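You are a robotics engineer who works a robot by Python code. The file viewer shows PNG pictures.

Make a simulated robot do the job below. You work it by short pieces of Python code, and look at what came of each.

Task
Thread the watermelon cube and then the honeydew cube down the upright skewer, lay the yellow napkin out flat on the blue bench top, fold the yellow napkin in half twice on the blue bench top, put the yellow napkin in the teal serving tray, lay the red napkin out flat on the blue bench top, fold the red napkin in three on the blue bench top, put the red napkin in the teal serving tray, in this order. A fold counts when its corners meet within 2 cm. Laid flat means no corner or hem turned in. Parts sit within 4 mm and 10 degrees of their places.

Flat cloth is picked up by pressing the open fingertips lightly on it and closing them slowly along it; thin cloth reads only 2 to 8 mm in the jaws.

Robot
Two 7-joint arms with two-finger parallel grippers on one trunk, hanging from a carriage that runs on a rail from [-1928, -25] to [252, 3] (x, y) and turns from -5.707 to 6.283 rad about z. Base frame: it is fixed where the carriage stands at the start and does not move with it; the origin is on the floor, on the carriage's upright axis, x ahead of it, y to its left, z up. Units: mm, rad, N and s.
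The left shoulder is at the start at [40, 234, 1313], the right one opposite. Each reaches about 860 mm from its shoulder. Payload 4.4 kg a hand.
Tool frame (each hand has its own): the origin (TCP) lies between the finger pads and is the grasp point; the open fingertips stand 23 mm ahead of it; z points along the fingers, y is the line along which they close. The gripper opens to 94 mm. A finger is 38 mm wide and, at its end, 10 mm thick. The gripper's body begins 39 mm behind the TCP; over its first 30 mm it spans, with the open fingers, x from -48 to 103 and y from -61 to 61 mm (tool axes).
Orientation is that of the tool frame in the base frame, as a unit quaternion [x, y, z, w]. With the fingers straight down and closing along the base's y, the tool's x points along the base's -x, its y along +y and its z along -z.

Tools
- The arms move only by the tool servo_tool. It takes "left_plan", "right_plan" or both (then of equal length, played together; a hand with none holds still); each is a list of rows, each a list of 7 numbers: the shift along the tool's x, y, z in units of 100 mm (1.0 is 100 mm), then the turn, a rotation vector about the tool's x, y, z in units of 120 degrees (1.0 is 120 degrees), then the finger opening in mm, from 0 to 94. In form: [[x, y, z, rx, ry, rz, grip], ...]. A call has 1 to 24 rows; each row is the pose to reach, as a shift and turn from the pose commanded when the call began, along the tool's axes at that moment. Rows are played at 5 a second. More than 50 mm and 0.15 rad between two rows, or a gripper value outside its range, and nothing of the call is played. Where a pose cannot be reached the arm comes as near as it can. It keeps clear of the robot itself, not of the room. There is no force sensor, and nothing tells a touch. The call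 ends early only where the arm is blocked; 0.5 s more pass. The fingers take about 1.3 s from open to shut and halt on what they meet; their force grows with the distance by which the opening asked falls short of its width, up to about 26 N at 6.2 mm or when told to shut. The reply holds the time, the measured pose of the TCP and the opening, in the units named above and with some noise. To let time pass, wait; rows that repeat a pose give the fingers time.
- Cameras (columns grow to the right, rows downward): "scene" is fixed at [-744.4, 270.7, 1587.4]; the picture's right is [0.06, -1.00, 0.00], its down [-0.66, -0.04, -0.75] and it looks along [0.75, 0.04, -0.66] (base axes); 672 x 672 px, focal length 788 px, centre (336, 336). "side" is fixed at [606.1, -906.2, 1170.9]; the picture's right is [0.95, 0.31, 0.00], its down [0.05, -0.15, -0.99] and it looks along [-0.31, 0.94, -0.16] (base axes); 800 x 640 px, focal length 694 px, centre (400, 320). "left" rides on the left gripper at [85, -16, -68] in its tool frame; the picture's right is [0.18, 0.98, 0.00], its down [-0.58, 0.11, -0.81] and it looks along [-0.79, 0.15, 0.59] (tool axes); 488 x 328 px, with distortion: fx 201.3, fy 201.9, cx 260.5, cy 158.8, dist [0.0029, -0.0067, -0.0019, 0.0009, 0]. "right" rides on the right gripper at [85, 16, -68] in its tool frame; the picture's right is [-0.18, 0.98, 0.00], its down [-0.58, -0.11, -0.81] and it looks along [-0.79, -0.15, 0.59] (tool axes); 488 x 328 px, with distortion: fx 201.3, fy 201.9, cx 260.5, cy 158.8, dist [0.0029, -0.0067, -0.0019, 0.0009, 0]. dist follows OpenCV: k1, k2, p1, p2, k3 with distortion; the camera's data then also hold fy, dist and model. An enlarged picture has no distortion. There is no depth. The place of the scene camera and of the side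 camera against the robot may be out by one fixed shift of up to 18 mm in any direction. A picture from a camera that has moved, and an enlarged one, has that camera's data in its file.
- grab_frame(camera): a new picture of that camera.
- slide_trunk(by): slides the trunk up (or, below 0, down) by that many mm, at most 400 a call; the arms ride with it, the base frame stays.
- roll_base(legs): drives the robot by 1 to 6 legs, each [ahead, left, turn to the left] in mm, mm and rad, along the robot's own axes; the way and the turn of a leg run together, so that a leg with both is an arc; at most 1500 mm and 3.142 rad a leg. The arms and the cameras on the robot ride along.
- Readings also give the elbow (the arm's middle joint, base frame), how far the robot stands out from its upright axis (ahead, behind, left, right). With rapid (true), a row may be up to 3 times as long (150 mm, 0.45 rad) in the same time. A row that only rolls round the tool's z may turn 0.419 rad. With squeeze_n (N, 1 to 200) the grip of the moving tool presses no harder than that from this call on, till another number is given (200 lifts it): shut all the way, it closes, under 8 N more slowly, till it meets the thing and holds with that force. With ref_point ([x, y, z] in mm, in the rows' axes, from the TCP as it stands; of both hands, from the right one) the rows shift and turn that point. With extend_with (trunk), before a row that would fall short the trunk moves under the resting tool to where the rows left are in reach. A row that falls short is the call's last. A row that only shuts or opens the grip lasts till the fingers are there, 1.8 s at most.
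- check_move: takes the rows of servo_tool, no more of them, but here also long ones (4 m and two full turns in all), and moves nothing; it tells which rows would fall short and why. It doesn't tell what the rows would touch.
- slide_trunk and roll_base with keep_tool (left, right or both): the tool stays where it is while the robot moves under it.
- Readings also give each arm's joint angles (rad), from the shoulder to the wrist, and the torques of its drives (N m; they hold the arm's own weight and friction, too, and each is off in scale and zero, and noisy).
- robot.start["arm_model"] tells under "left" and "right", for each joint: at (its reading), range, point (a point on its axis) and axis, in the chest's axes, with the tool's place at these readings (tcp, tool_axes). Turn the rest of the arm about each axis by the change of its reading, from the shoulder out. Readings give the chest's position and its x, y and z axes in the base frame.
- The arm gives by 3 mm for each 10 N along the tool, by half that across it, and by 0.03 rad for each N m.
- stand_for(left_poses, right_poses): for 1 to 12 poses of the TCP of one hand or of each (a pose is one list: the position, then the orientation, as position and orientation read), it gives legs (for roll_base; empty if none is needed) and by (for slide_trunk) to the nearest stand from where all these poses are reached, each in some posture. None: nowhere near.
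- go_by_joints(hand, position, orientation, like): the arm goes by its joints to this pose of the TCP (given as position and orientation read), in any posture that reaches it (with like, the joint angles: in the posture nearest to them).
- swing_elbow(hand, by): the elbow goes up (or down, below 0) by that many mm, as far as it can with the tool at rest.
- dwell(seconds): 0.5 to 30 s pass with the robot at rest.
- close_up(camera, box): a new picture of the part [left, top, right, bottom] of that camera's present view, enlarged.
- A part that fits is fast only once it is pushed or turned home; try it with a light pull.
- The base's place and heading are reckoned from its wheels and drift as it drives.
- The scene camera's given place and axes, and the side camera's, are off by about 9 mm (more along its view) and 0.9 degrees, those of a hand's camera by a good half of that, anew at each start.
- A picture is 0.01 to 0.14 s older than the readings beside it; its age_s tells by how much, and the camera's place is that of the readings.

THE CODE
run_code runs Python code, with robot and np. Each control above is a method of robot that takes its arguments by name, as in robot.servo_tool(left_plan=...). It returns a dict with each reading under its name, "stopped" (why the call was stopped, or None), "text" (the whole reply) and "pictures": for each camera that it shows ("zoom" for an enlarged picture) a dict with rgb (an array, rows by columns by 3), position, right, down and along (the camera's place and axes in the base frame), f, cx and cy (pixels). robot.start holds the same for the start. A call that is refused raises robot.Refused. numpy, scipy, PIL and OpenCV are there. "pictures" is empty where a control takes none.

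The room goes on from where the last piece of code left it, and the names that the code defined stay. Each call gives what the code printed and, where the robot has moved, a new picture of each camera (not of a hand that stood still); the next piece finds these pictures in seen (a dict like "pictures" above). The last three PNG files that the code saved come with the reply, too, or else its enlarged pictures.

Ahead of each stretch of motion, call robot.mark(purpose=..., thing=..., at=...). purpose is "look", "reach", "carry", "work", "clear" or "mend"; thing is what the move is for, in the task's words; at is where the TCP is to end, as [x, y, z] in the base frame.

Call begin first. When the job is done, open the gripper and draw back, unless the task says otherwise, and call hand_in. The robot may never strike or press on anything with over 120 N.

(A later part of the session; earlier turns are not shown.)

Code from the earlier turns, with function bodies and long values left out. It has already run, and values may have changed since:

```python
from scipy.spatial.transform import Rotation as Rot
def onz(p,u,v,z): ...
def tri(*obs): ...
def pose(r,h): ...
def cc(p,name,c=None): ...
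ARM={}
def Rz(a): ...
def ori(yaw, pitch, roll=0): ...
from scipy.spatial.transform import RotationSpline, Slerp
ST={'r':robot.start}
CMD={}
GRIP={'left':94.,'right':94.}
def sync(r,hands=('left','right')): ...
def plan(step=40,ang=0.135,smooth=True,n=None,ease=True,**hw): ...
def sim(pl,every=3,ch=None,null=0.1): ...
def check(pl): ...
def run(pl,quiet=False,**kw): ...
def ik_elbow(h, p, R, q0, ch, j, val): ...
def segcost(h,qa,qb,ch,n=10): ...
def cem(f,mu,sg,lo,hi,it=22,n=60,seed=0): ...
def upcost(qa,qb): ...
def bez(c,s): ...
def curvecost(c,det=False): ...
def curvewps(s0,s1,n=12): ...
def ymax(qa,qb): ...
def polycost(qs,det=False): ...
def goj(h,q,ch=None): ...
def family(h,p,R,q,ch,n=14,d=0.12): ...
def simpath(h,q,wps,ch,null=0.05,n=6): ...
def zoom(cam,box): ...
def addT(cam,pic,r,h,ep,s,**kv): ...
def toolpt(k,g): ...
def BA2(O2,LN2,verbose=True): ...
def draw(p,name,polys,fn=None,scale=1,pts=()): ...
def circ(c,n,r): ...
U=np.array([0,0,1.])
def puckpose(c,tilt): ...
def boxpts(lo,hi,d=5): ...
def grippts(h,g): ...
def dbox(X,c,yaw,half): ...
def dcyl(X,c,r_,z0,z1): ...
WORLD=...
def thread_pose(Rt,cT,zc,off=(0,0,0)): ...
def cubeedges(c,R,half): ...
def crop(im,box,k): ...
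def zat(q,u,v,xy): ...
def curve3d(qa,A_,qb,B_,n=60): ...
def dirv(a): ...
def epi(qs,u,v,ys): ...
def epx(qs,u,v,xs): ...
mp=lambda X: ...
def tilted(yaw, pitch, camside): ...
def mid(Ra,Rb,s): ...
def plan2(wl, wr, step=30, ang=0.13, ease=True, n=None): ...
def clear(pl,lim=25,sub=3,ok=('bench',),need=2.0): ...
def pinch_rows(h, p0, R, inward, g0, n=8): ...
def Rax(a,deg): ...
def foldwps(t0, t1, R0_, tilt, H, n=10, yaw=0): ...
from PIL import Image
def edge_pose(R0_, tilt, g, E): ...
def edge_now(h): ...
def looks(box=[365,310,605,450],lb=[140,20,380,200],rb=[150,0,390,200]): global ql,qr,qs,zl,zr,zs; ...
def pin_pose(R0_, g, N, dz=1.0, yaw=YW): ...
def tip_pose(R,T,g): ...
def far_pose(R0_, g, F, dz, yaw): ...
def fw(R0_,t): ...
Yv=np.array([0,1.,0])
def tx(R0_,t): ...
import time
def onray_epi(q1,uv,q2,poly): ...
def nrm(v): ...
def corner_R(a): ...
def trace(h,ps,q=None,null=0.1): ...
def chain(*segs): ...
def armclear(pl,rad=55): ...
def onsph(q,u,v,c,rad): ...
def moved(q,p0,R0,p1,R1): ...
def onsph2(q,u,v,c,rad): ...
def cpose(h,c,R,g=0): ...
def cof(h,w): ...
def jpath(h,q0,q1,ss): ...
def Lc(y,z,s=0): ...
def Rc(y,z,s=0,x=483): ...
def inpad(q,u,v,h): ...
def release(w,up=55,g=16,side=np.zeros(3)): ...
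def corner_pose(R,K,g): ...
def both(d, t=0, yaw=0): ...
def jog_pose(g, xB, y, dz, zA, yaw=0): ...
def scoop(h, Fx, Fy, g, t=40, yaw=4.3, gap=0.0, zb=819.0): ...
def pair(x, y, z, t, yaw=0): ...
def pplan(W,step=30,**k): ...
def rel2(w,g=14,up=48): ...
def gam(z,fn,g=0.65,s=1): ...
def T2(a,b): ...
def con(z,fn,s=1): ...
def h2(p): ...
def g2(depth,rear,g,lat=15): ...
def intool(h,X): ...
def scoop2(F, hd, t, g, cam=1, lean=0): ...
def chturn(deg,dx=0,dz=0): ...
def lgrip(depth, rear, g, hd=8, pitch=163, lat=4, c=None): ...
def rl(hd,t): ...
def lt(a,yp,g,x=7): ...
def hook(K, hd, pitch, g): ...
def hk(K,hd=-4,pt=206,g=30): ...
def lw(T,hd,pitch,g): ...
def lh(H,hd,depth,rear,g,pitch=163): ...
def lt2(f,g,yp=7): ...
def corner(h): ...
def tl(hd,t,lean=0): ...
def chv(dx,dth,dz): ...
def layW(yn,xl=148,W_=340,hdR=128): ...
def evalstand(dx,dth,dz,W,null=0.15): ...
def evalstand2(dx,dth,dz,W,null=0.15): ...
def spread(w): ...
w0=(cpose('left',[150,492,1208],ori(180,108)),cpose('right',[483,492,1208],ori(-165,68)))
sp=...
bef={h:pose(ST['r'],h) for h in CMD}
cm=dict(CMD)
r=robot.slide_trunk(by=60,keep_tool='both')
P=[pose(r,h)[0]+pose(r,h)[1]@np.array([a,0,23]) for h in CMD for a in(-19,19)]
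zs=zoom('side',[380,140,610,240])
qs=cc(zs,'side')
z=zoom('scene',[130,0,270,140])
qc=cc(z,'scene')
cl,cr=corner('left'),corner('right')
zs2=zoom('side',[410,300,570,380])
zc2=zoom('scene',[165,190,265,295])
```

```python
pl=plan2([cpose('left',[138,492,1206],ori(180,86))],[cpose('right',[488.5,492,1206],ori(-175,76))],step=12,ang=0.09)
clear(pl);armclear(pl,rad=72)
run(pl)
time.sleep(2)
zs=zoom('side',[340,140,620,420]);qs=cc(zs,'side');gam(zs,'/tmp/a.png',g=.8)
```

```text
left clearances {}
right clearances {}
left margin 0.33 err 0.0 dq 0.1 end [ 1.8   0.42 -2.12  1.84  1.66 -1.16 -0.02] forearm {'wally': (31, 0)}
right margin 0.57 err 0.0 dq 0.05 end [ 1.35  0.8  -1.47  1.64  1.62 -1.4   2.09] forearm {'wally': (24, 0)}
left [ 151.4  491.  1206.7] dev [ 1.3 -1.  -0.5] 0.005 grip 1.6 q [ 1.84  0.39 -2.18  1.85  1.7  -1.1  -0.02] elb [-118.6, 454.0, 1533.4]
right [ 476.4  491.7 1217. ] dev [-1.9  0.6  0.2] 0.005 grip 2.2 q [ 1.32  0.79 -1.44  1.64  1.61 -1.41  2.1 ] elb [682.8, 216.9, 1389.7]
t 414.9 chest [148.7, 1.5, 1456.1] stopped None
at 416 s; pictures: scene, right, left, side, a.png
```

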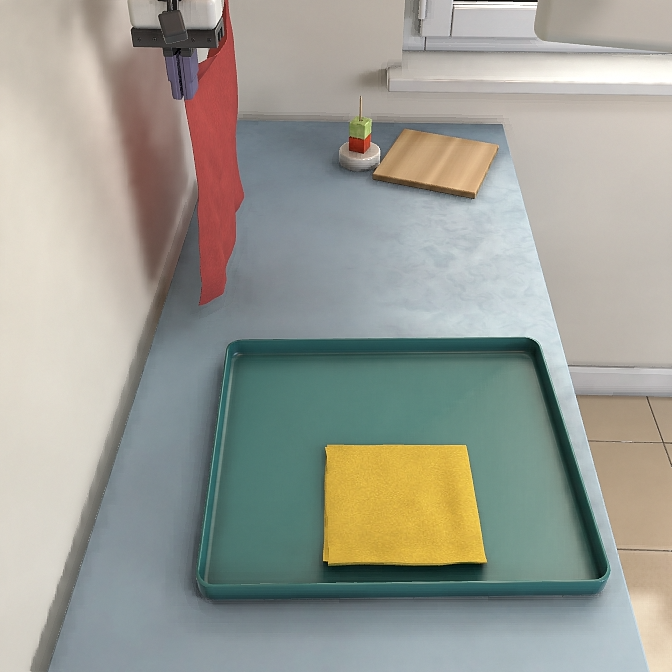

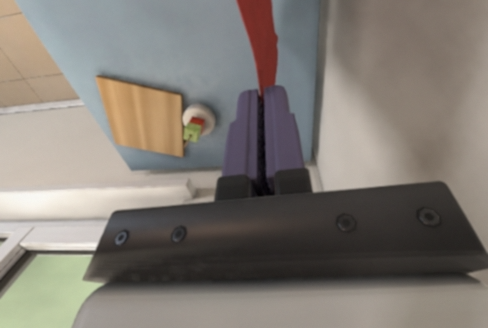

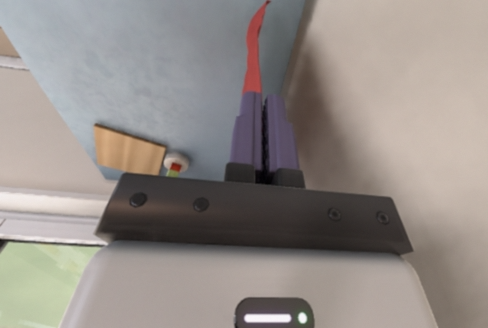

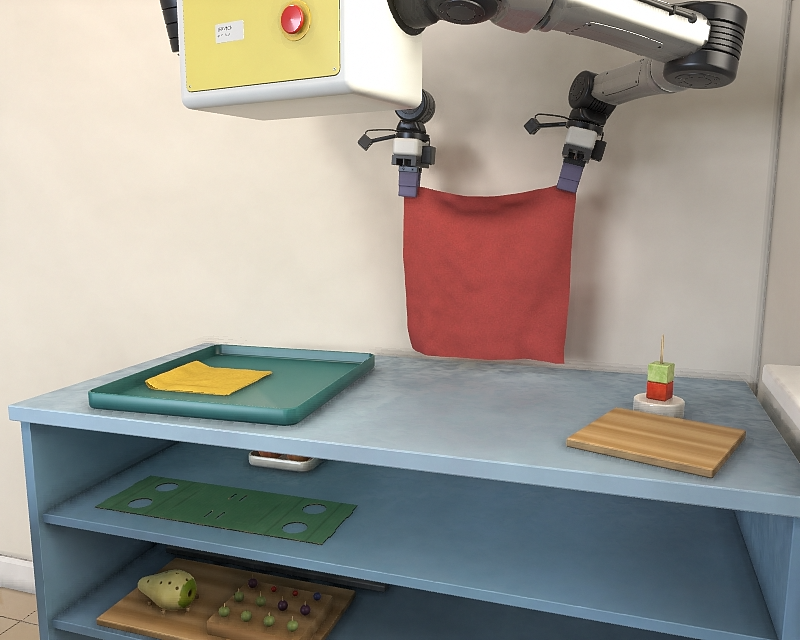

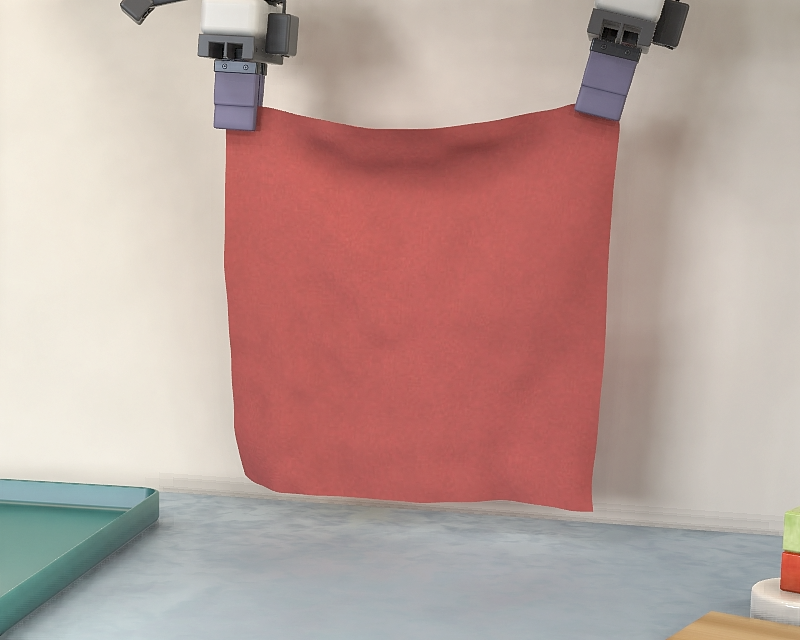

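```python
import inspect
a=robot.grab_frame(camera='scene')['pictures']['scene'];b=robot.grab_frame(camera='side')['pictures']['side']
Image.fromarray(a['rgb']).resize((1008,1008),Image.LANCZOS).save('/tmp/a.png');Image.fromarray(b['rgb']).save('/tmp/b.png')
print(ST['r']['text'])
```

```text
time_s: 414.9
left_position: [151.4, 491.0, 1206.7]
left_orientation: [-0.002, 0.999, 0.0, -0.036]
left_grip_width: 1.6
left_joint angles: [1.841, 0.393, -2.18, 1.85, 1.696, -1.098, -0.016]
left_joint torques: [18.91, 0.27, 8.74, 1.37, -0.14, 0.15, 0.02]
left_elbow: [-118.6, 454.0, 1533.4]
right_position: [476.4, 491.7, 1217.0]
right_orientation: [-0.042, 0.992, -0.007, -0.121]
right_grip_width: 2.2
right_joint angles: [1.323, 0.794, -1.438, 1.641, 1.607, -1.414, 2.1]
right_joint torques: [21.22, 2.67, 9.7, 1.59, 0.2, 0.07, -0.01]
right_elbow: [682.8, 216.9, 1389.7]
left joints allow a turn about the tool's z of: [2.967, -3.142]
right joints allow a turn about the tool's z of: [0.873, -5.061]
trunk travel left (down, up): [-592.0, 178.0]
robot x, y, heading: [151.2, -0.4, 1.368]
stands out: [614.0, 94.0, 430.0, 554.0]
chest position: [148.7, 1.5, 1456.1]
chest axes: [[0.2025, 0.9793, -0.0001], [-0.9793, 0.2025, 0.0], [0.0001, 0.0001, 1.0]]
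at 416 s; pictures: a.png, b.png
```

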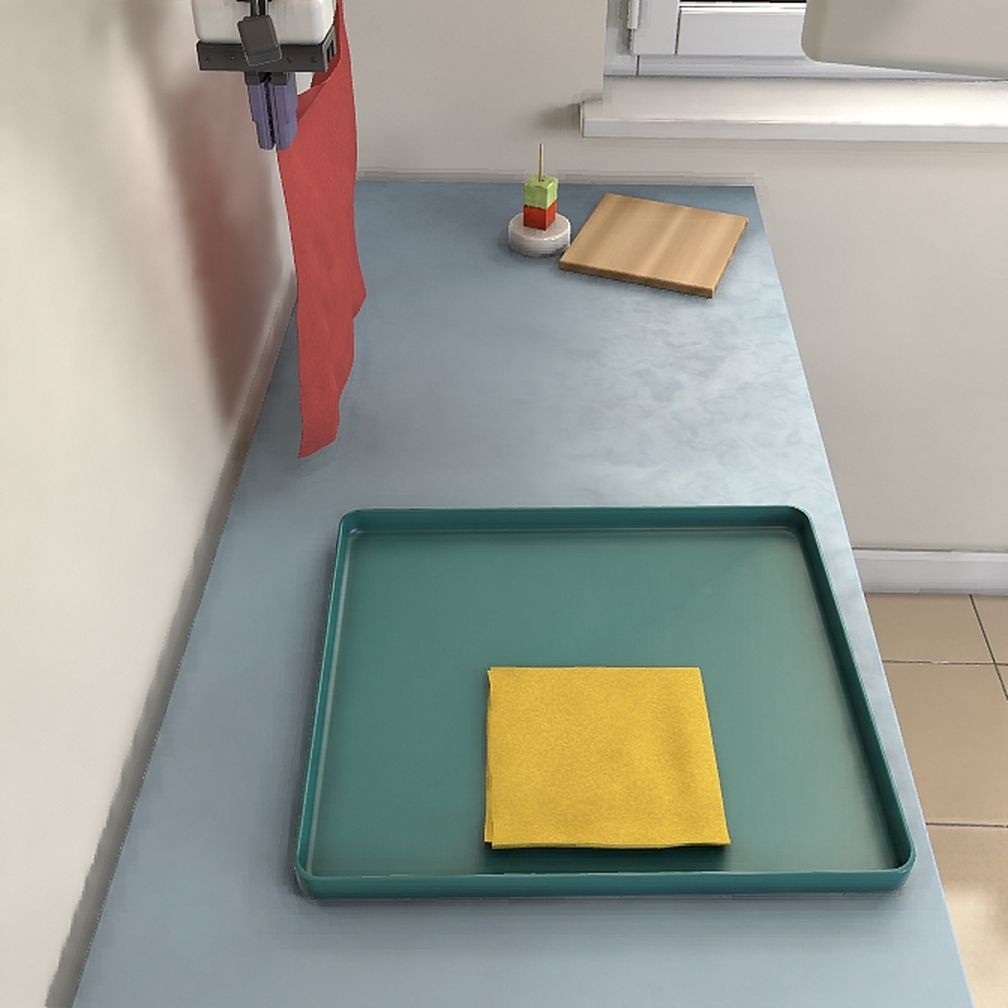

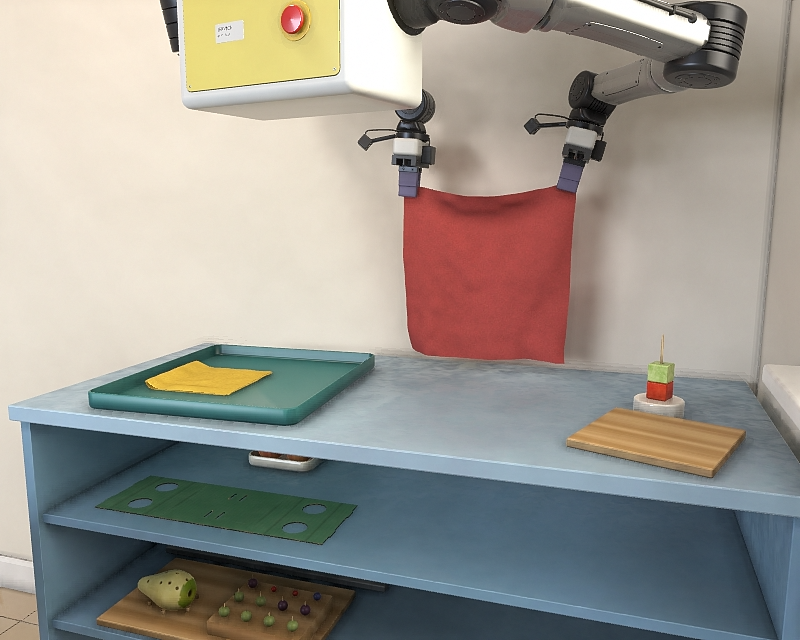

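```python
def layR(yn,xl=140,W_=351,hdR=110,T=45,y0=500,hdL=90):
    out=[]
    for h_,fy,t in ((374,1.0,0),(345,0.93,5),(300,0.74,14),(200,0.47,26),(100,0.225,37),(24,0,45)):
        f=t/45;y_=yn+8+(y0-yn-8)*fy
        RL=Slerp([0,1],Rot.from_matrix([ori(180,86),tl(hdL,T)]))(f).as_matrix()
        RR=Slerp([0,1],Rot.from_matrix([ori(-175,76),tl(hdR,T)]))(f).as_matrix()
        out.append((cpose('left',[xl,y_,820+h_],RL),cpose('right',[xl+W_,y_,820+h_],RR)))
    return out
for yn in (80,100):
  for hdR in (95,110,126):
    w=layR(yn,hdR=hdR);pl=plan2([a for a,b in w],[b for a,b in w],step=25)
    print('yn',yn,'hdR',hdR,len(pl['left']))
    try: clear(pl)
    except Exception as e: print(e)
    armclear(pl,72)
print(WORLD.keys())
```

```text
yn 80 hdR 95 25
left clearances {'tray': (10.3, 25), 'bench': (3.1, 25)}
right clearances {'bench': (7.3, 25)}
left margin 0.15 err 0.0 dq 0.13 end [ 0.27  0.11 -2.16  1.5  -0.4  -1.81  0.77] forearm {'wally': (25, 0), 'tray': (57, 24)}
right margin 0.01 err 0.0 dq 0.16 end [-0.78  0.57 -0.28  1.73 -0.94 -0.12  2.85] forearm {'wally': (28, 0)}
yn 80 hdR 110 25
left clearances {'tray': (10.3, 25), 'bench': (3.1, 25)}
right clearances {'bench': (7.3, 25), 'board': (24.8, 25)}
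left margin 0.15 err 0.0 dq 0.13 end [ 0.27  0.11 -2.16  1.5  -0.4  -1.81  0.77] forearm {'wally': (25, 0), 'tray': (57, 24)}
right margin 0.16 err 0.0 dq 0.17 end [-0.74  0.69 -0.35  1.7  -0.8   0.03  2.64] forearm {'wally': (28, 0)}
yn 80 hdR 126 25
left clearances {'tray': (10.3, 25), 'bench': (3.1, 25)}
right clearances {'bench': (7.3, 25), 'board': (21.9, 25)}
left margin 0.15 err 0.0 dq 0.13 end [ 0.27  0.11 -2.16  1.5  -0.4  -1.81  0.77] forearm {'wally': (25, 0), 'tray': (57, 24)}
right margin 0.36 err 0.0 dq 0.15 end [-0.61  0.88 -0.58  1.66 -0.39  0.12  2.22] forearm {'wally': (28, 0)}
yn 100 hdR 95 25
left clearances {'tray': (10.4, 25), 'bench': (3.1, 25)}
right clearances {'bench': (7.3, 25)}
left margin 0.17 err 0.0 dq 0.13 end [ 0.3   0.13 -2.15  1.51 -0.38 -1.79  0.76] forearm {'wally': (25, 0), 'tray': (50, 24)}
right margin 0.02 err 0.0 dq 0.16 end [-0.72  0.62 -0.36  1.73 -0.9  -0.18  2.87] forearm {'wally': (28, 0)}
yn 100 hdR 110 25
left clearances {'tray': (10.4, 25), 'bench': (3.1, 25)}
right clearances {'bench': (7.3, 25)}
left margin 0.17 err 0.0 dq 0.13 end [ 0.3   0.13 -2.15  1.51 -0.38 -1.79  0.76] forearm {'wally': (25, 0), 'tray': (50, 24)}
right margin 0.23 err 0.0 dq 0.15 end [-0.68  0.73 -0.42  1.7  -0.7  -0.02  2.6 ] forearm {'wally': (28, 0)}
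yn 100 hdR 126 25
left clearances {'tray': (10.4, 25), 'bench': (3.1, 25)}
right clearances {'bench': (7.3, 25), 'board': (16.1, 25)}
left margin 0.17 err 0.0 dq 0.13 end [ 0.3   0.13 -2.15  1.51 -0.38 -1.79  0.76] forearm {'wally': (25, 0), 'tray': (50, 24)}
right margin 0.38 err 0.0 dq 0.14 end [-0.53  0.9  -0.65  1.66 -0.31  0.09  2.19] forearm {'wally': (28, 0)}
dict_keys(['bench', 'wallx', 'wally', 'sill', 'skewer', 'puck', 'board', 'red', 'green', 'tray'])
at 416 s; pictures: none, as the robot has not moved
```

```python
print(ARM['left']['rg'].round(2).tolist());print(ARM['right']['rg'].round(2).tolist())
for yn in (20,45):
  for hdL,hdR,T in ((90,105,40),(90,115,45),(80,110,40)):
    w=layR(yn,xl=146,hdR=hdR,hdL=hdL,T=T);wl=[a for a,b in w];wr=[b for a,b in w]
    pl=plan2(wl+rel2(wl[-1]),wr+rel2(wr[-1]),step=25)
    print('yn',yn,'hd',hdL,hdR,T,len(pl['left']))
    try: clear(pl)
    except Exception as e: print(e)
    armclear(pl,72)
check(pl)
```

```text
[[-1.15, 2.97], [-0.4, 2.57], [-2.57, 2.57], [0.03, 2.51], [-2.86, 2.86], [-2.01, 2.01], [-3.0, 3.0]]
[[-1.15, 2.97], [-0.4, 2.57], [-2.57, 2.57], [0.03, 2.51], [-2.86, 2.86], [-2.01, 2.01], [-3.0, 3.0]]
yn 20 hd 90 105 40 30
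left clearances {'bench': (3.9, 26), 'tray': (24.3, 27)}
right clearances {'bench': (8.4, 26)}
left margin 0.09 err 0.0 dq 0.12 end [ 0.04  0.13 -2.04  1.62 -0.59 -1.91  0.59] forearm {'wally': (25, 0)}
right margin 0.0 err 0.0 dq 0.21 end [-1.09  0.69 -0.14  1.89 -0.77 -0.02  2.62] forearm {'wally': (28, 0)}
yn 20 hd 90 115 45 30
left clearances {'bench': (4.3, 27), 'tray': (24.3, 26)}
right clearances {'bench': (8.5, 27)}
left margin 0.08 err 0.0 dq 0.13 end [-0.01  0.12 -2.02  1.55 -0.7  -1.92  0.58] forearm {'wally': (25, 0)}
right margin 0.05 err 0.0 dq 0.22 end [-1.08  0.67 -0.08  1.81 -0.75  0.24  2.47] forearm {'wally': (28, 0)}
yn 20 hd 80 110 40 30
left clearances {'bench': (3.9, 26), 'tray': (22.1, 25)}
right clearances {'bench': (8.4, 26)}
left margin 0.19 err 0.0 dq 0.12 end [ 0.01  0.2  -2.01  1.66 -0.71 -1.79  0.43] forearm {'wally': (25, 0)}
right margin 0.02 err 0.0 dq 0.21 end [-1.08  0.74 -0.16  1.88 -0.78  0.02  2.6 ] forearm {'wally': (28, 0)}
yn 45 hd 90 105 40 29
left clearances {'bench': (4.1, 25), 'tray': (24.3, 26)}
right clearances {'bench': (8.6, 25), 'board': (24.8, 24)}
left margin 0.1 err 0.0 dq 0.12 end [ 0.1   0.15 -2.05  1.66 -0.54 -1.91  0.6 ] forearm {'wally': (25, 0)}
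right margin 0.01 err 0.0 dq 0.19 end [-1.02  0.76 -0.22  1.91 -0.75 -0.1   2.66] forearm {'wally': (28, 0)}
yn 45 hd 90 115 45 29
left clearances {'bench': (4.1, 26), 'tray': (23.9, 25)}
right clearances {'bench': (8.3, 26)}
left margin 0.08 err 0.0 dq 0.13 end [ 0.06  0.13 -2.03  1.59 -0.65 -1.92  0.59] forearm {'wally': (25, 0)}
right margin 0.13 err 0.0 dq 0.2 end [-1.02  0.74 -0.15  1.83 -0.66  0.16  2.44] forearm {'wally': (28, 0)}
yn 45 hd 80 110 40 29
left clearances {'bench': (4.1, 25), 'tray': (19.4, 25)}
right clearances {'bench': (8.6, 25)}
left margin 0.21 err 0.0 dq 0.12 end [ 0.07  0.22 -2.02  1.7  -0.66 -1.79  0.43] forearm {'wally': (25, 0)}
right margin 0.04 err 0.0 dq 0.19 end [-1.01  0.81 -0.24  1.9  -0.75 -0.06  2.64] forearm {'wally': (28, 0)}
every row is in reach
at 416 s; pictures: scene, side
```

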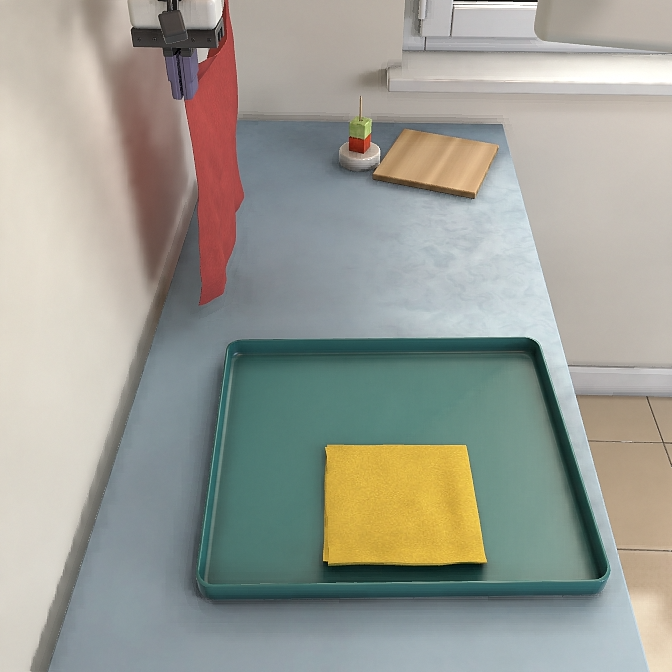

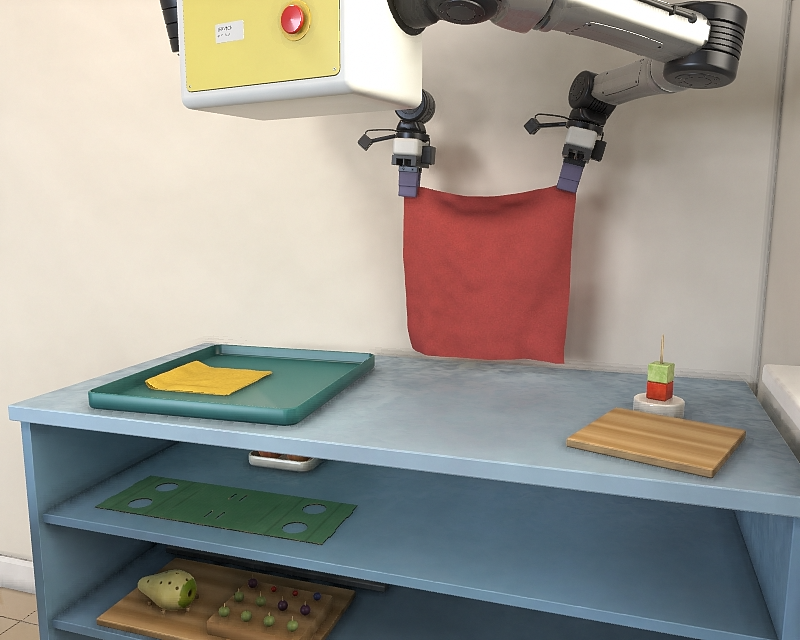

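```python
def layR(yn,xl=144,W_=351,hdR=114,T=42,hdL=85):
    out=[]
    for h_,y_,t,fx in ((374,478,1,.15),(350,436,6,.4),(295,362,15,.7),(200,yn+192,26,1),(100,yn+90,37,1),(42,yn+30,43,1),(23,yn+7,45,1)):
        f=t/45;x_=138+(xl-138)*fx
        RL=Slerp([0,1],Rot.from_matrix([ori(180,86),tl(hdL,T)]))(f).as_matrix()
        RR=Slerp([0,1],Rot.from_matrix([ori(-175,76),tl(hdR,T)]))(f).as_matrix()
        out.append((cpose('left',[x_,y_,820+h_],RL),cpose('right',[x_+W_+2*(1-f),y_,820+h_-4*f],RR)))
    return out
w=layR(60);wl=[a for a,b in w];wr=[b for a,b in w]
pl=plan2(wl,wr,step=26);clear(pl);armclear(pl,72);check(pl)
robot.mark(purpose='work',thing='lay the red napkin out flat on the blue bench top',at=pl['left'][-1][0].tolist())
r=run(pl);print(r['text'])
```

```text
left clearances {'tray': (13.9, 24), 'bench': (1.7, 25)}
right clearances {'bench': (2.2, 25), 'board': (23.8, 24)}
left margin 0.17 err 0.0 dq 0.12 end [ 0.25  0.11 -2.19  1.51 -0.4  -1.77  0.72] forearm {'wally': (44, 0)}
right margin 0.13 err 0.0 dq 0.18 end [-0.75  0.75 -0.4   1.69 -0.84  0.03  2.68] forearm {'wally': (47, 0)}
every row is in reach
left [155.9  64.6 846.6] dev [ 0.1 -0.   2.1] 0.005 grip 1.6 q [ 0.34  0.04 -2.33  1.52 -0.26 -1.82  0.84] elb [-41.2, 188.7, 1091.1]
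right [485.9  55.6 846.1] dev [ 0.1 -1.4  1.2] 0.005 grip 2.2 q [-0.77  0.74 -0.39  1.7  -1.17  0.03  3.  ] elb [593.1, -228.3, 1232.5]
t 421.6 chest [150.2, 2.5, 1454.2] stopped None
time_s: 421.6
left_position: [155.9, 64.6, 846.6]
left_orientation: [0.039, 0.932, 0.359, 0.014]
left_grip_width: 1.6
left_joint angles: [0.339, 0.038, -2.327, 1.517, -0.257, -1.819, 0.843]
left_joint torques: [-1.95, -4.22, 2.41, 8.92, 0.15, 0.4, -0.06]
left_elbow: [-41.2, 188.7, 1091.1]
right_position: [485.9, 55.6, 846.1]
right_orientation: [-0.195, 0.914, 0.349, -0.073]
right_grip_width: 2.2
right_joint angles: [-0.766, 0.744, -0.386, 1.703, -1.169, 0.028, 3.0]
right_joint torques: [-4.43, 8.29, 1.89, 5.17, 0.13, 0.02, -0.02]
right_elbow: [593.1, -228.3, 1232.5]
left joints allow a turn about the tool's z of: [4.014, -2.793]
right joints allow a turn about the tool's z of: [2.443, -6.283]
trunk travel left (down, up): [-592.0, 178.0]
robot x, y, heading: [151.2, -0.4, 1.368]
stands out: [245.0, 218.0, 307.0, 561.0]
chest position: [150.2, 2.5, 1454.2]
chest axes: [[0.2025, 0.9793, 0.0003], [-0.9793, 0.2025, 0.0002], [0.0001, -0.0003, 1.0]]
at 422 s; pictures: scene, right, left, side
```

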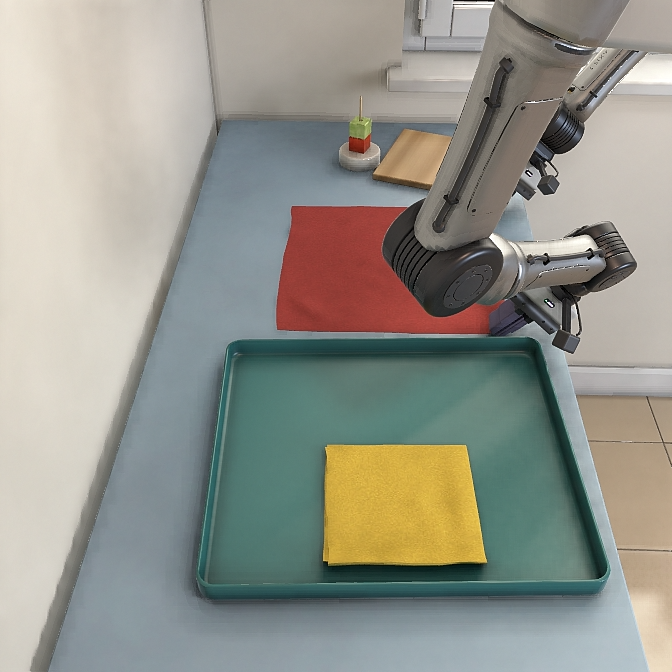

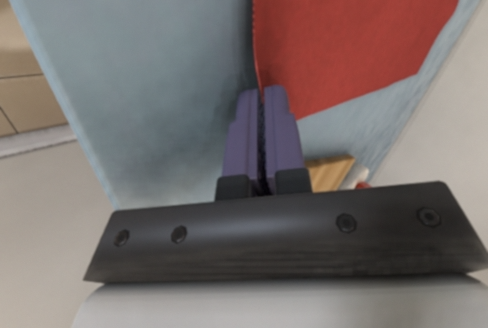

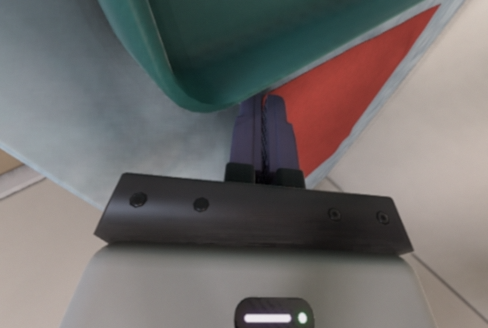

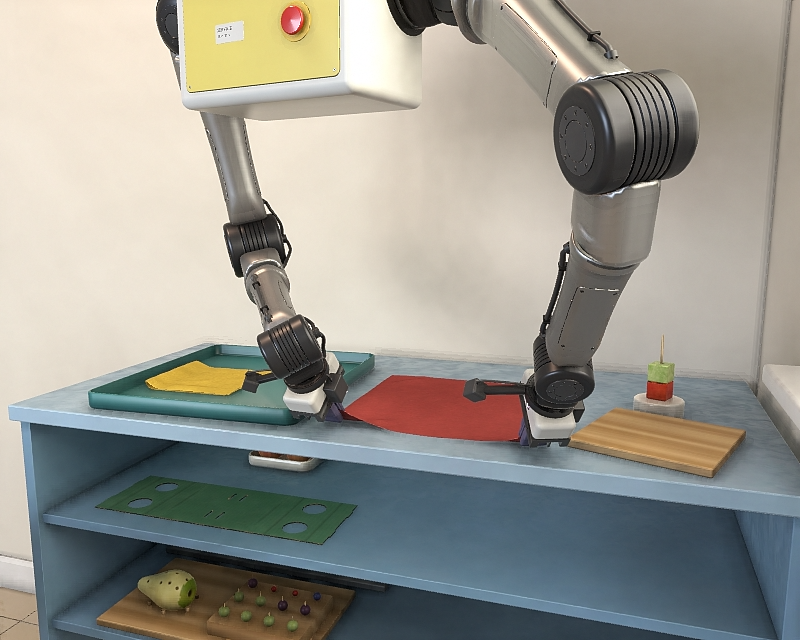

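```python
zc=zoom('scene',[255,180,435,360]);qc=cc(zc,'scene');Image.fromarray(zc['rgb']).save('/tmp/a.png')
zs=zoom('side',[325,350,565,470]);qs=cc(zs,'side');Image.fromarray(zs['rgb']).save('/tmp/b.png')
print(zc['rgb'].shape,zs['rgb'].shape)
```

```text
(672, 672, 3) (640, 800, 3)
at 422 s; pictures: a.png, b.png
```

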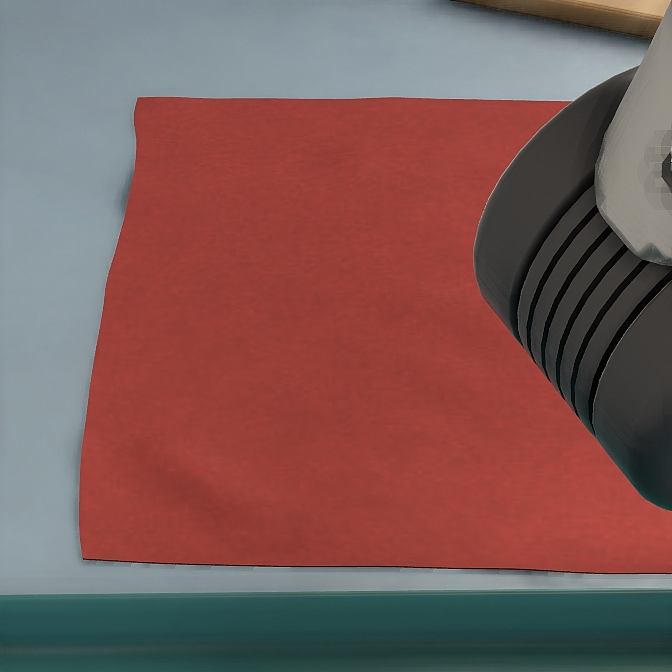

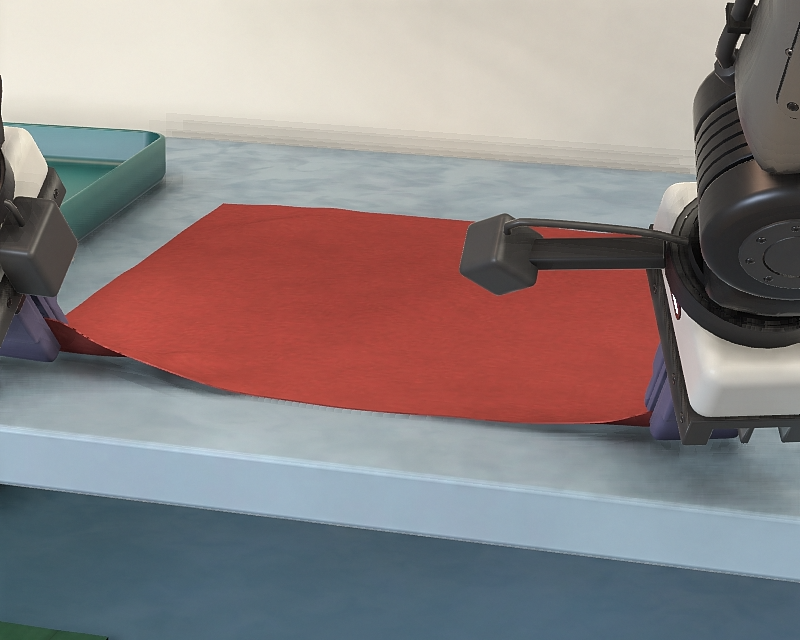

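```python
print(onz(qc,82,559,821),onz(qc,138,97,821),onz(qc,660,573,821),onz(qc,560,101,821))
def rel3(w,g=15,up=52):
    p,R,_=w;z=R[:,2];e=R[:,1]*np.sign(R[2,1])
    return [(p+e*1.5,R,8),(p+e*3,R,g),(p-9*z+e*2,R,g+3),(p-24*z+e*2,R,g+8),(p-up*z+U*8,R,g+16)]
al=rel3(wl[-1]);ar=rel3(wr[-1])
pl={'left':al,'right':ar};clear(pl);armclear(pl,72);check(pl)
robot.mark(purpose='clear',thing='red napkin',at=pl['left'][-1][0].tolist())
r=run(pl)
zs=zoom('side',[325,350,565,470]);qs=cc(zs,'side');Image.fromarray(zs['rgb']).save('/tmp/b.png')
```

```text
[143.1 400.  821. ] [487.4 409.  821. ] [145.5 170.8 821. ] [493.3 204.4 821. ]
left clearances {'bench': (-1.3, 2), 'tray': (14.7, 2)}
right clearances {'bench': (-0.8, 2)}
left margin 0.14 err 0.0 dq 0.08 end [ 0.13  0.17 -2.08  1.66 -0.58 -1.87  0.56] forearm {}
right margin 0.09 err 0.0 dq 0.12 end [-0.96  0.8  -0.25  1.85 -0.79  0.03  2.64] forearm {}
every row is in reach
left [150.5  30.5 889.6] dev [-2.3  0.5 -1.5] 0.004 grip 31.5 q [ 0.18  0.14 -2.15  1.66 -0.51 -1.9   0.62] elb [-87.2, 142.8, 1084.3]
right [498.5  28.  895.5] dev [-1.4  2.8  3.9] 0.005 grip 31.1 q [-0.96  0.81 -0.26  1.86 -1.05  0.01  2.9 ] elb [608.3, -253.1, 1280.5]
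t 423.1 chest [150.3, 2.3, 1454.2] stopped None
at 423 s; pictures: scene, right, left, side, b.png
```

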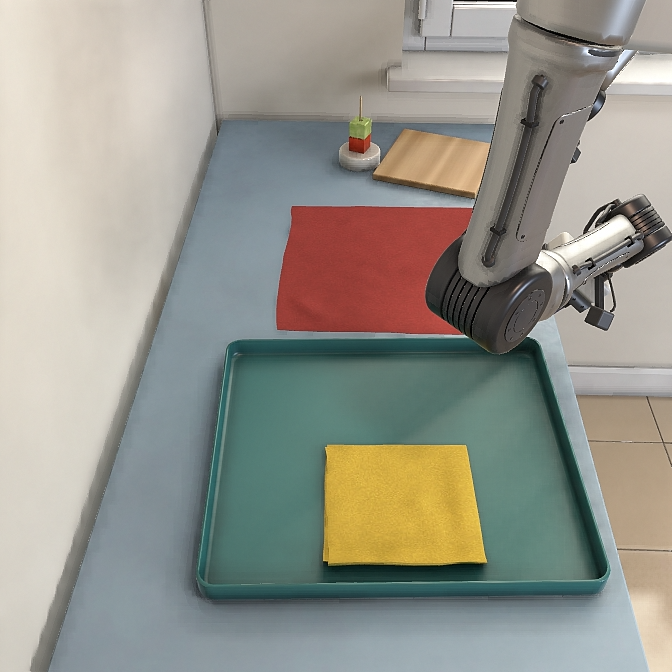

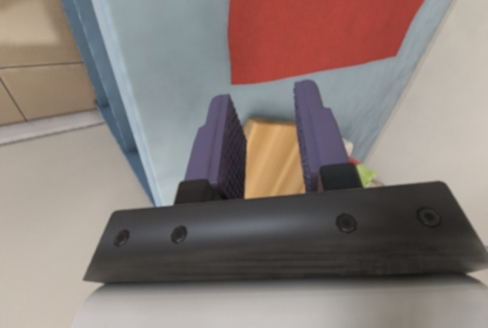

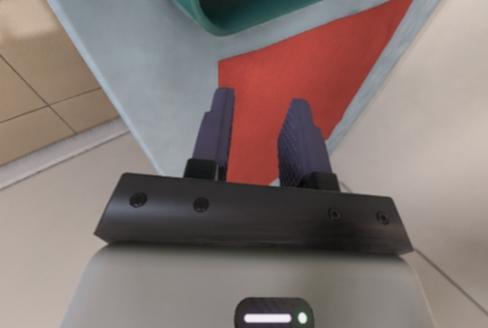

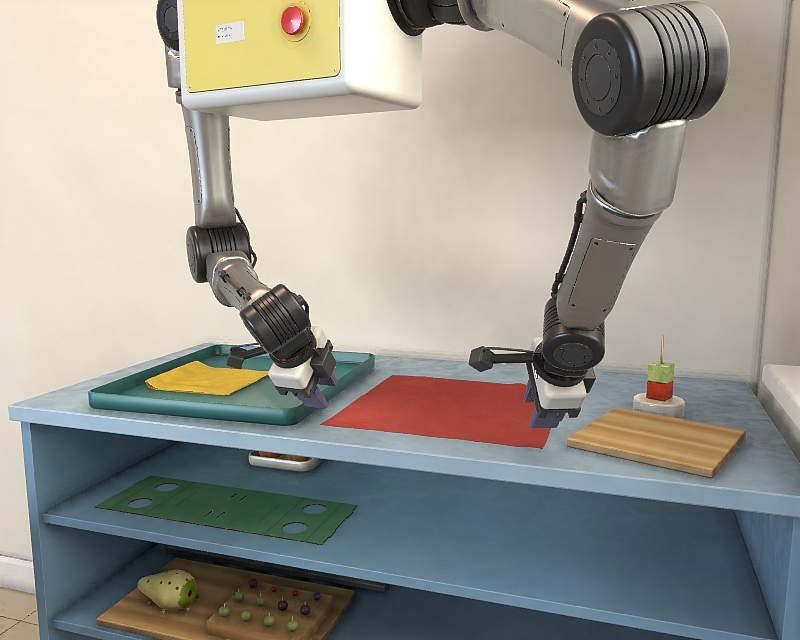

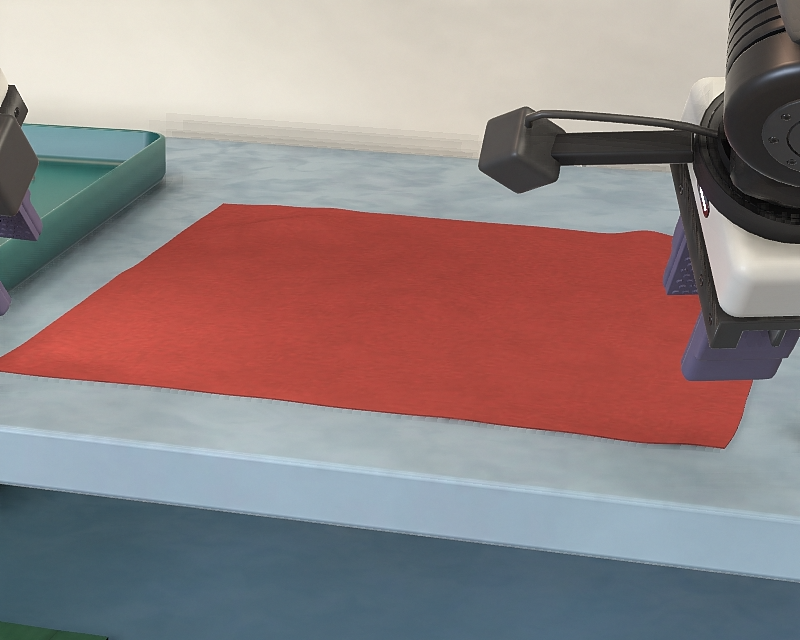

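```python
zl=zoom('left',[180,0,430,167]);ql=cc(zl,'left');gam(zl,'/tmp/a.png',0.8,2)
zr=zoom('right',[190,0,440,167]);qr=cc(zr,'right');gam(zr,'/tmp/b.png',0.8,2)
zs=zoom('side',[310,350,570,470]);qs=cc(zs,'side');Image.fromarray(zs['rgb']).save('/tmp/c.png')
```

```text
at 423 s; pictures: a.png, b.png, c.png
```

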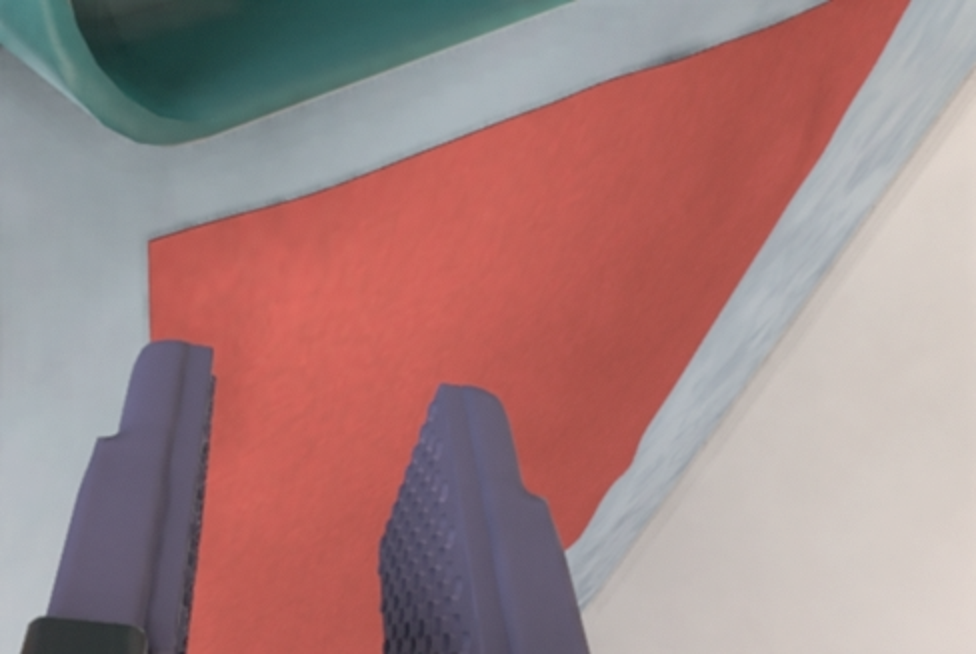

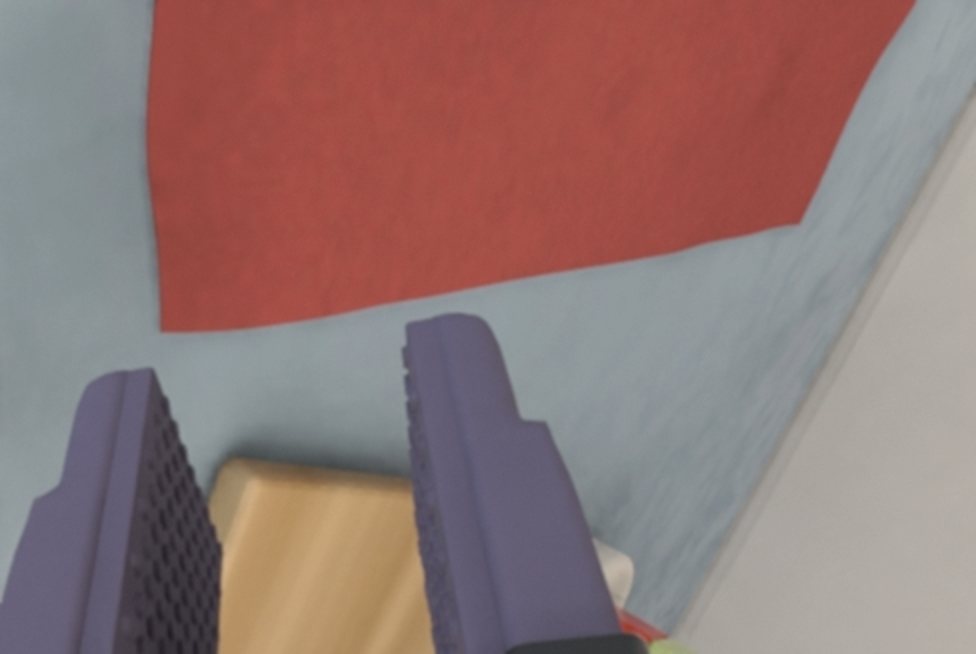

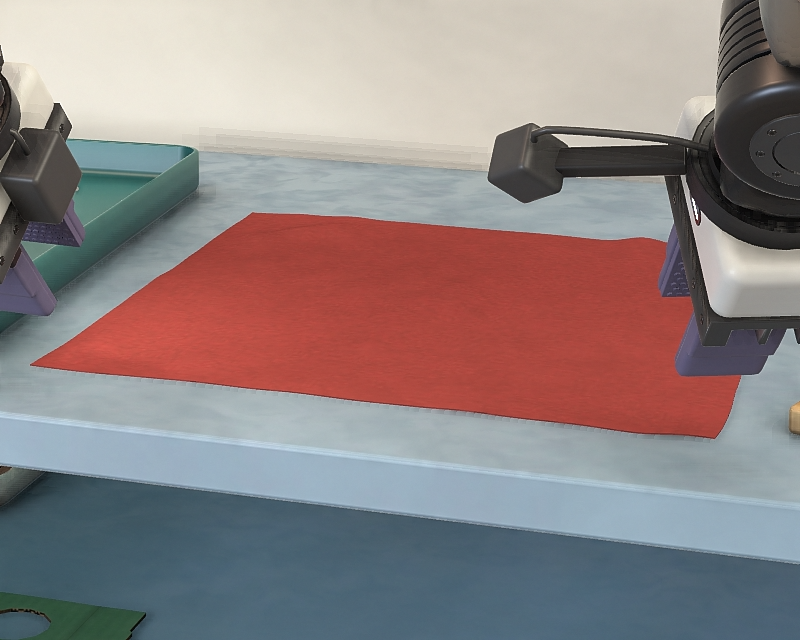

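```python
NL=tri((ql,*h2((149,241))),(qs,30,365));print('NL',NL,onz(ql,*h2((149,241)),821),onz(qs,30,365,821))
NR=tri((qr,*h2((161,331))),(qs,716,438));print('NR',NR,onz(qr,*h2((161,331)),821),onz(qs,716,438,821))
FL=tri((qc,82,559),(qs,252,213));print('FL',FL)
FR=tri((qc,138,97),(qr,*h2((801,223))));print('FR',FR,onz(qr,*h2((801,223)),821))
for p in [(300,198),(500,122),(700,52)]: print(onz(ql,*h2(p),821))
for p in [(300,322),(500,282),(650,258)]: print(onz(qr,*h2(p),821))
```

```text
NL (array([145.1,  51.3, 819. ]), array([0.9, 0.9])) [142.7  49.1 821. ] [147.5  47.8 821. ]
NR (array([496. ,  59.2, 819.5]), array([0.6, 0.6])) [495.9  58.5 821. ] [496.1  54.  821. ]
FL (array([144.2, 400.1, 819.9]), array([0.1, 0.1]))
FR (array([487.3, 409.1, 821.5]), array([0.4, 0.4])) [487.8 411.8 821. ]
[144.7  85.2 821. ]
[143.7 147.1 821. ]
[143.9 235.2 821. ]
[498.4  97.6 821. ]
[495.6 176.8 821. ]
[494.5 269.1 821. ]
at 423 s; pictures: none, as the robot has not moved
```

```python
PSI=1.4
ex=Rz(PSI)@np.array([1.,0,0]);ey=Rz(PSI)@np.array([0,1.,0])
BASE={'left':np.array([144+22,50.7,819.]),'right':np.array([498.5-22,58.2,819.])}   # near hem under each hand's line
CAM={'left':1,'right':-1}
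def RH(h,t,hd=None):
    hd=90+PSI if hd is None else hd
    return Rz(hd)@Rax(Yv,-t)@ori(90*CAM[h],90)
def tp(h,s,z,t,g=0,dx=0): # fingertips' middle at s from the near hem, z over the bench
    R=RH(h,t);return BASE[h]+ey*s+U*z+ex*dx-23*R[:,2],R,g
for h in BASE:
    print(h,BASE[h]+ey*234)
    seq=[[tp(h,150,90,15,50),tp(h,234,40,0,56),tp(h,234,0,0,56)],[tp(h,207,0,0),tp(h,117,88,0),tp(h,19,12,45)],[tp(h,-20,50,45),tp(h,30,6,35),tp(h,-70,6,35)],[tp(h,-110,10,45),tp(h,-85,0,50)]]
    q=np.array(ST['r'][h+'_joint angles']);sv=(dict(CMD),dict(GRIP))
    if h=='right':
        p,R=CMD[h];seq[0]=[(p+ey*40+U*15,RH(h,28,100)@Rz(100),40)]+seq[0]
    for sg in seq:
        pl=plan(**{h:sg});m,e,dq,Q=trace(h,pl[h],q);q=Q[-1];print('  ',len(Q),m,e,dq,np.array2string(q,precision=2))
        CMD[h]=pl[h][-1][:2]
    CMD.update(sv[0]);GRIP.update(sv[1])
```

```text
left [160.3 284.6 819. ]
   10 0.14 0.0 0.18 [ 0.4   0.36 -1.45  1.56  0.46 -1.28 -0.04]
   12 0.25 0.0 0.18 [-0.06  0.17 -1.77  1.44 -0.79 -1.67  0.51]
   7 0.29 0.0 0.12 [-0.31  0.14 -1.6   1.4  -0.89 -1.53  0.45]
   3 0.41 0.0 0.11 [-0.37  0.03 -1.6   1.11 -1.18 -1.59  0.62]
right [470.8 292.1 819. ]
   26 0.2 0.0 0.19 [ 0.6   0.75 -1.57  1.54  0.76 -0.96 -0.73]
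   12 0.37 0.0 0.29 [-0.18  0.98 -1.4   1.73 -1.18 -0.85  0.54]
   7 0.65 0.0 0.18 [-0.3   1.02 -1.42  1.74 -1.12 -0.85  0.52]
   3 0.76 0.0 0.18 [-0.36  0.93 -1.43  1.53 -1.52 -1.04  0.83]
at 423 s; pictures: none, as the robot has not moved
```

```python
R0={'left':ori(180,90),'right':ori(0,90)}
G0_=56;SR=234
NP={'left':np.array([144+22,284.6,816.5])-ey*(G0_/2+5),'right':np.array([493.5-22,292.5,816.5])-ey*(G0_/2+5)}
def pp(h,g,dz=0): return pin_pose(R0[h],g,NP[h]+U*dz,1.0,PSI)
p,R=CMD['right']
wL=[tp('left',90,75,25,44),tp('left',195,62,6,54),pp('left',G0_,22),pp('left',G0_,0)]
wR=[(tp('right',70,80,25)[0],RH('right',25,100)@Rz(110),44),(tp('right',190,65,6)[0],RH('right',6)@Rz(25),54),pp('right',G0_,22),pp('right',G0_,0)]
pl=plan(step=30,ang=0.145,left=wL,right=wR)
print(len(pl['left']));clear(pl);armclear(pl,72);sim({'right':pl['right']},4);check(pl)
print([np.round(w[0][2],1) for w in pl['left']][-8:],[np.round(w[0][2],1) for w in pl['right']][-8:])
```

```text
22
left clearances {'tray': (20.5, 1), 'bench': (-2.6, 22)}
right clearances {'bench': (-2.6, 22)}
left margin 0.14 err 0.0 dq 0.08 end [ 0.29  0.32 -1.29  1.55  0.36 -1.33 -0.15] forearm {}
right margin 0.19 err 0.0 dq 0.23 end [ 0.68  0.75 -1.7   1.54  0.77 -0.89 -0.66] forearm {}
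right 22 rows
  3 [484.2  69.5 910.7] e0.0 m0.49 [-0.46  1.16 -0.94  2.02 -0.6  -0.46  2.32] [ 701.1 -132.4 1289.6]
  7 [474.9 120.7 919.8] e0.0 m0.41 [-0.07  1.14 -1.25  2.1  -0.21 -0.77  1.54] [ 708.4  -74.5 1270.5]
  11 [473.1 172.7 917.5] e0.0 m0.46 [ 0.28  1.1  -1.45  2.06  0.2  -0.82  0.8 ] [ 712.3  -13.4 1264.8]
  15 [472.2 226.5 910.5] e0.0 m0.56 [ 0.55  0.99 -1.59  1.95  0.49 -0.95  0.14] [ 701.5   51.7 1255.3]
  19 [471.5 290.2 872.8] e0.0 m0.84 [ 0.72  0.81 -1.7   1.67  0.76 -0.94 -0.55] [ 668.1  121.8 1238.8]
  21 [471.5 292.1 840. ] e0.0 m0.87 [ 0.68  0.75 -1.7   1.54  0.77 -0.89 -0.66] [ 651.2  126.3 1221. ]
every row is in reach
[np.float64(905.2), np.float64(901.1), np.float64(893.4), np.float64(883.6), np.float64(871.6), np.float64(857.5), np.float64(845.8), np.float64(840.0)] [np.float64(912.7), np.float64(910.5), np.float64(907.9), np.float64(903.4), np.float64(891.5), np.float64(872.8), np.float64(851.9), np.float64(840.0)]
at 423 s; pictures: scene, side
```

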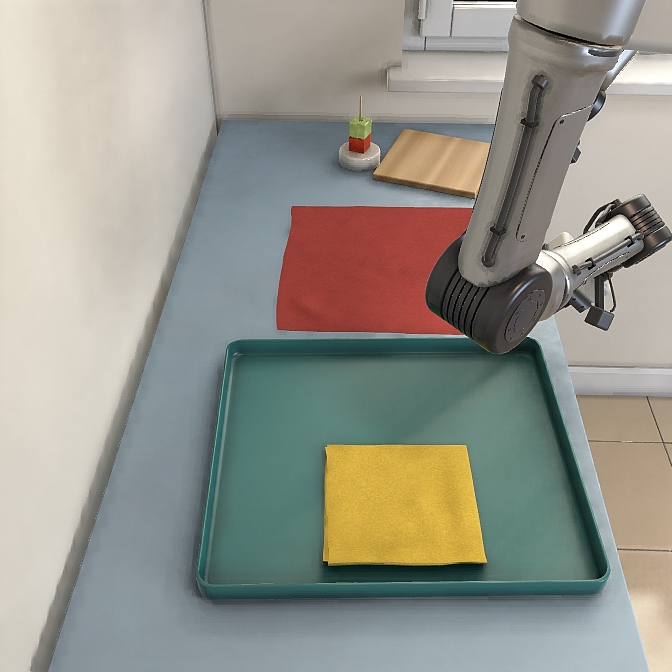

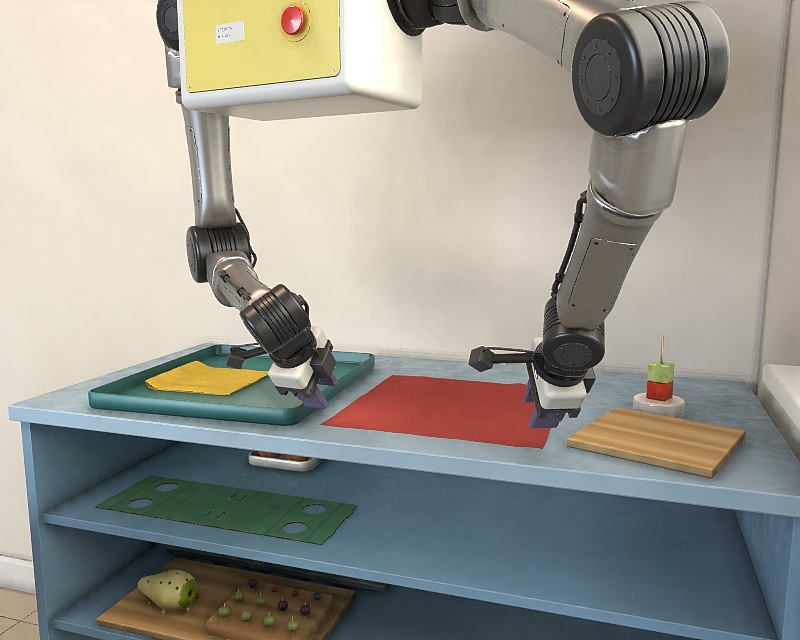

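```python
pl=plan(step=30,ang=0.145,left=wL[:-1],right=wR[:-1]);clear(pl)
robot.mark(purpose='reach',thing='red napkin (far third line, to fold it in three)',at=wL[-1][0].tolist())
r=run(pl)
looks([310,330,610,480],[130,10,410,198],[110,10,390,198])
```

```text
left clearances {'tray': (20.4, 1), 'bench': (19.4, 22)}
right clearances {'bench': (19.4, 22)}
left [166.2 282.2 861.9] dev [ 0.2 -2.  -0.1] 0.005 grip 55.5 q [ 0.47  0.37 -1.52  1.62  0.49 -1.31  0.05] elb [-140.0, 273.9, 1135.0]
right [470.5 291.8 863.6] dev [-1.  -0.3  1.6] 0.004 grip 54.9 q [ 0.78  0.77 -1.81  1.62  0.8  -0.89 -0.59] elb [661.9, 140.2, 1242.6]
t 428.3 chest [150.3, 2.3, 1454.7] stopped None
at 428 s; pictures: scene, right, left, side, a.png, b.png, c.png
```

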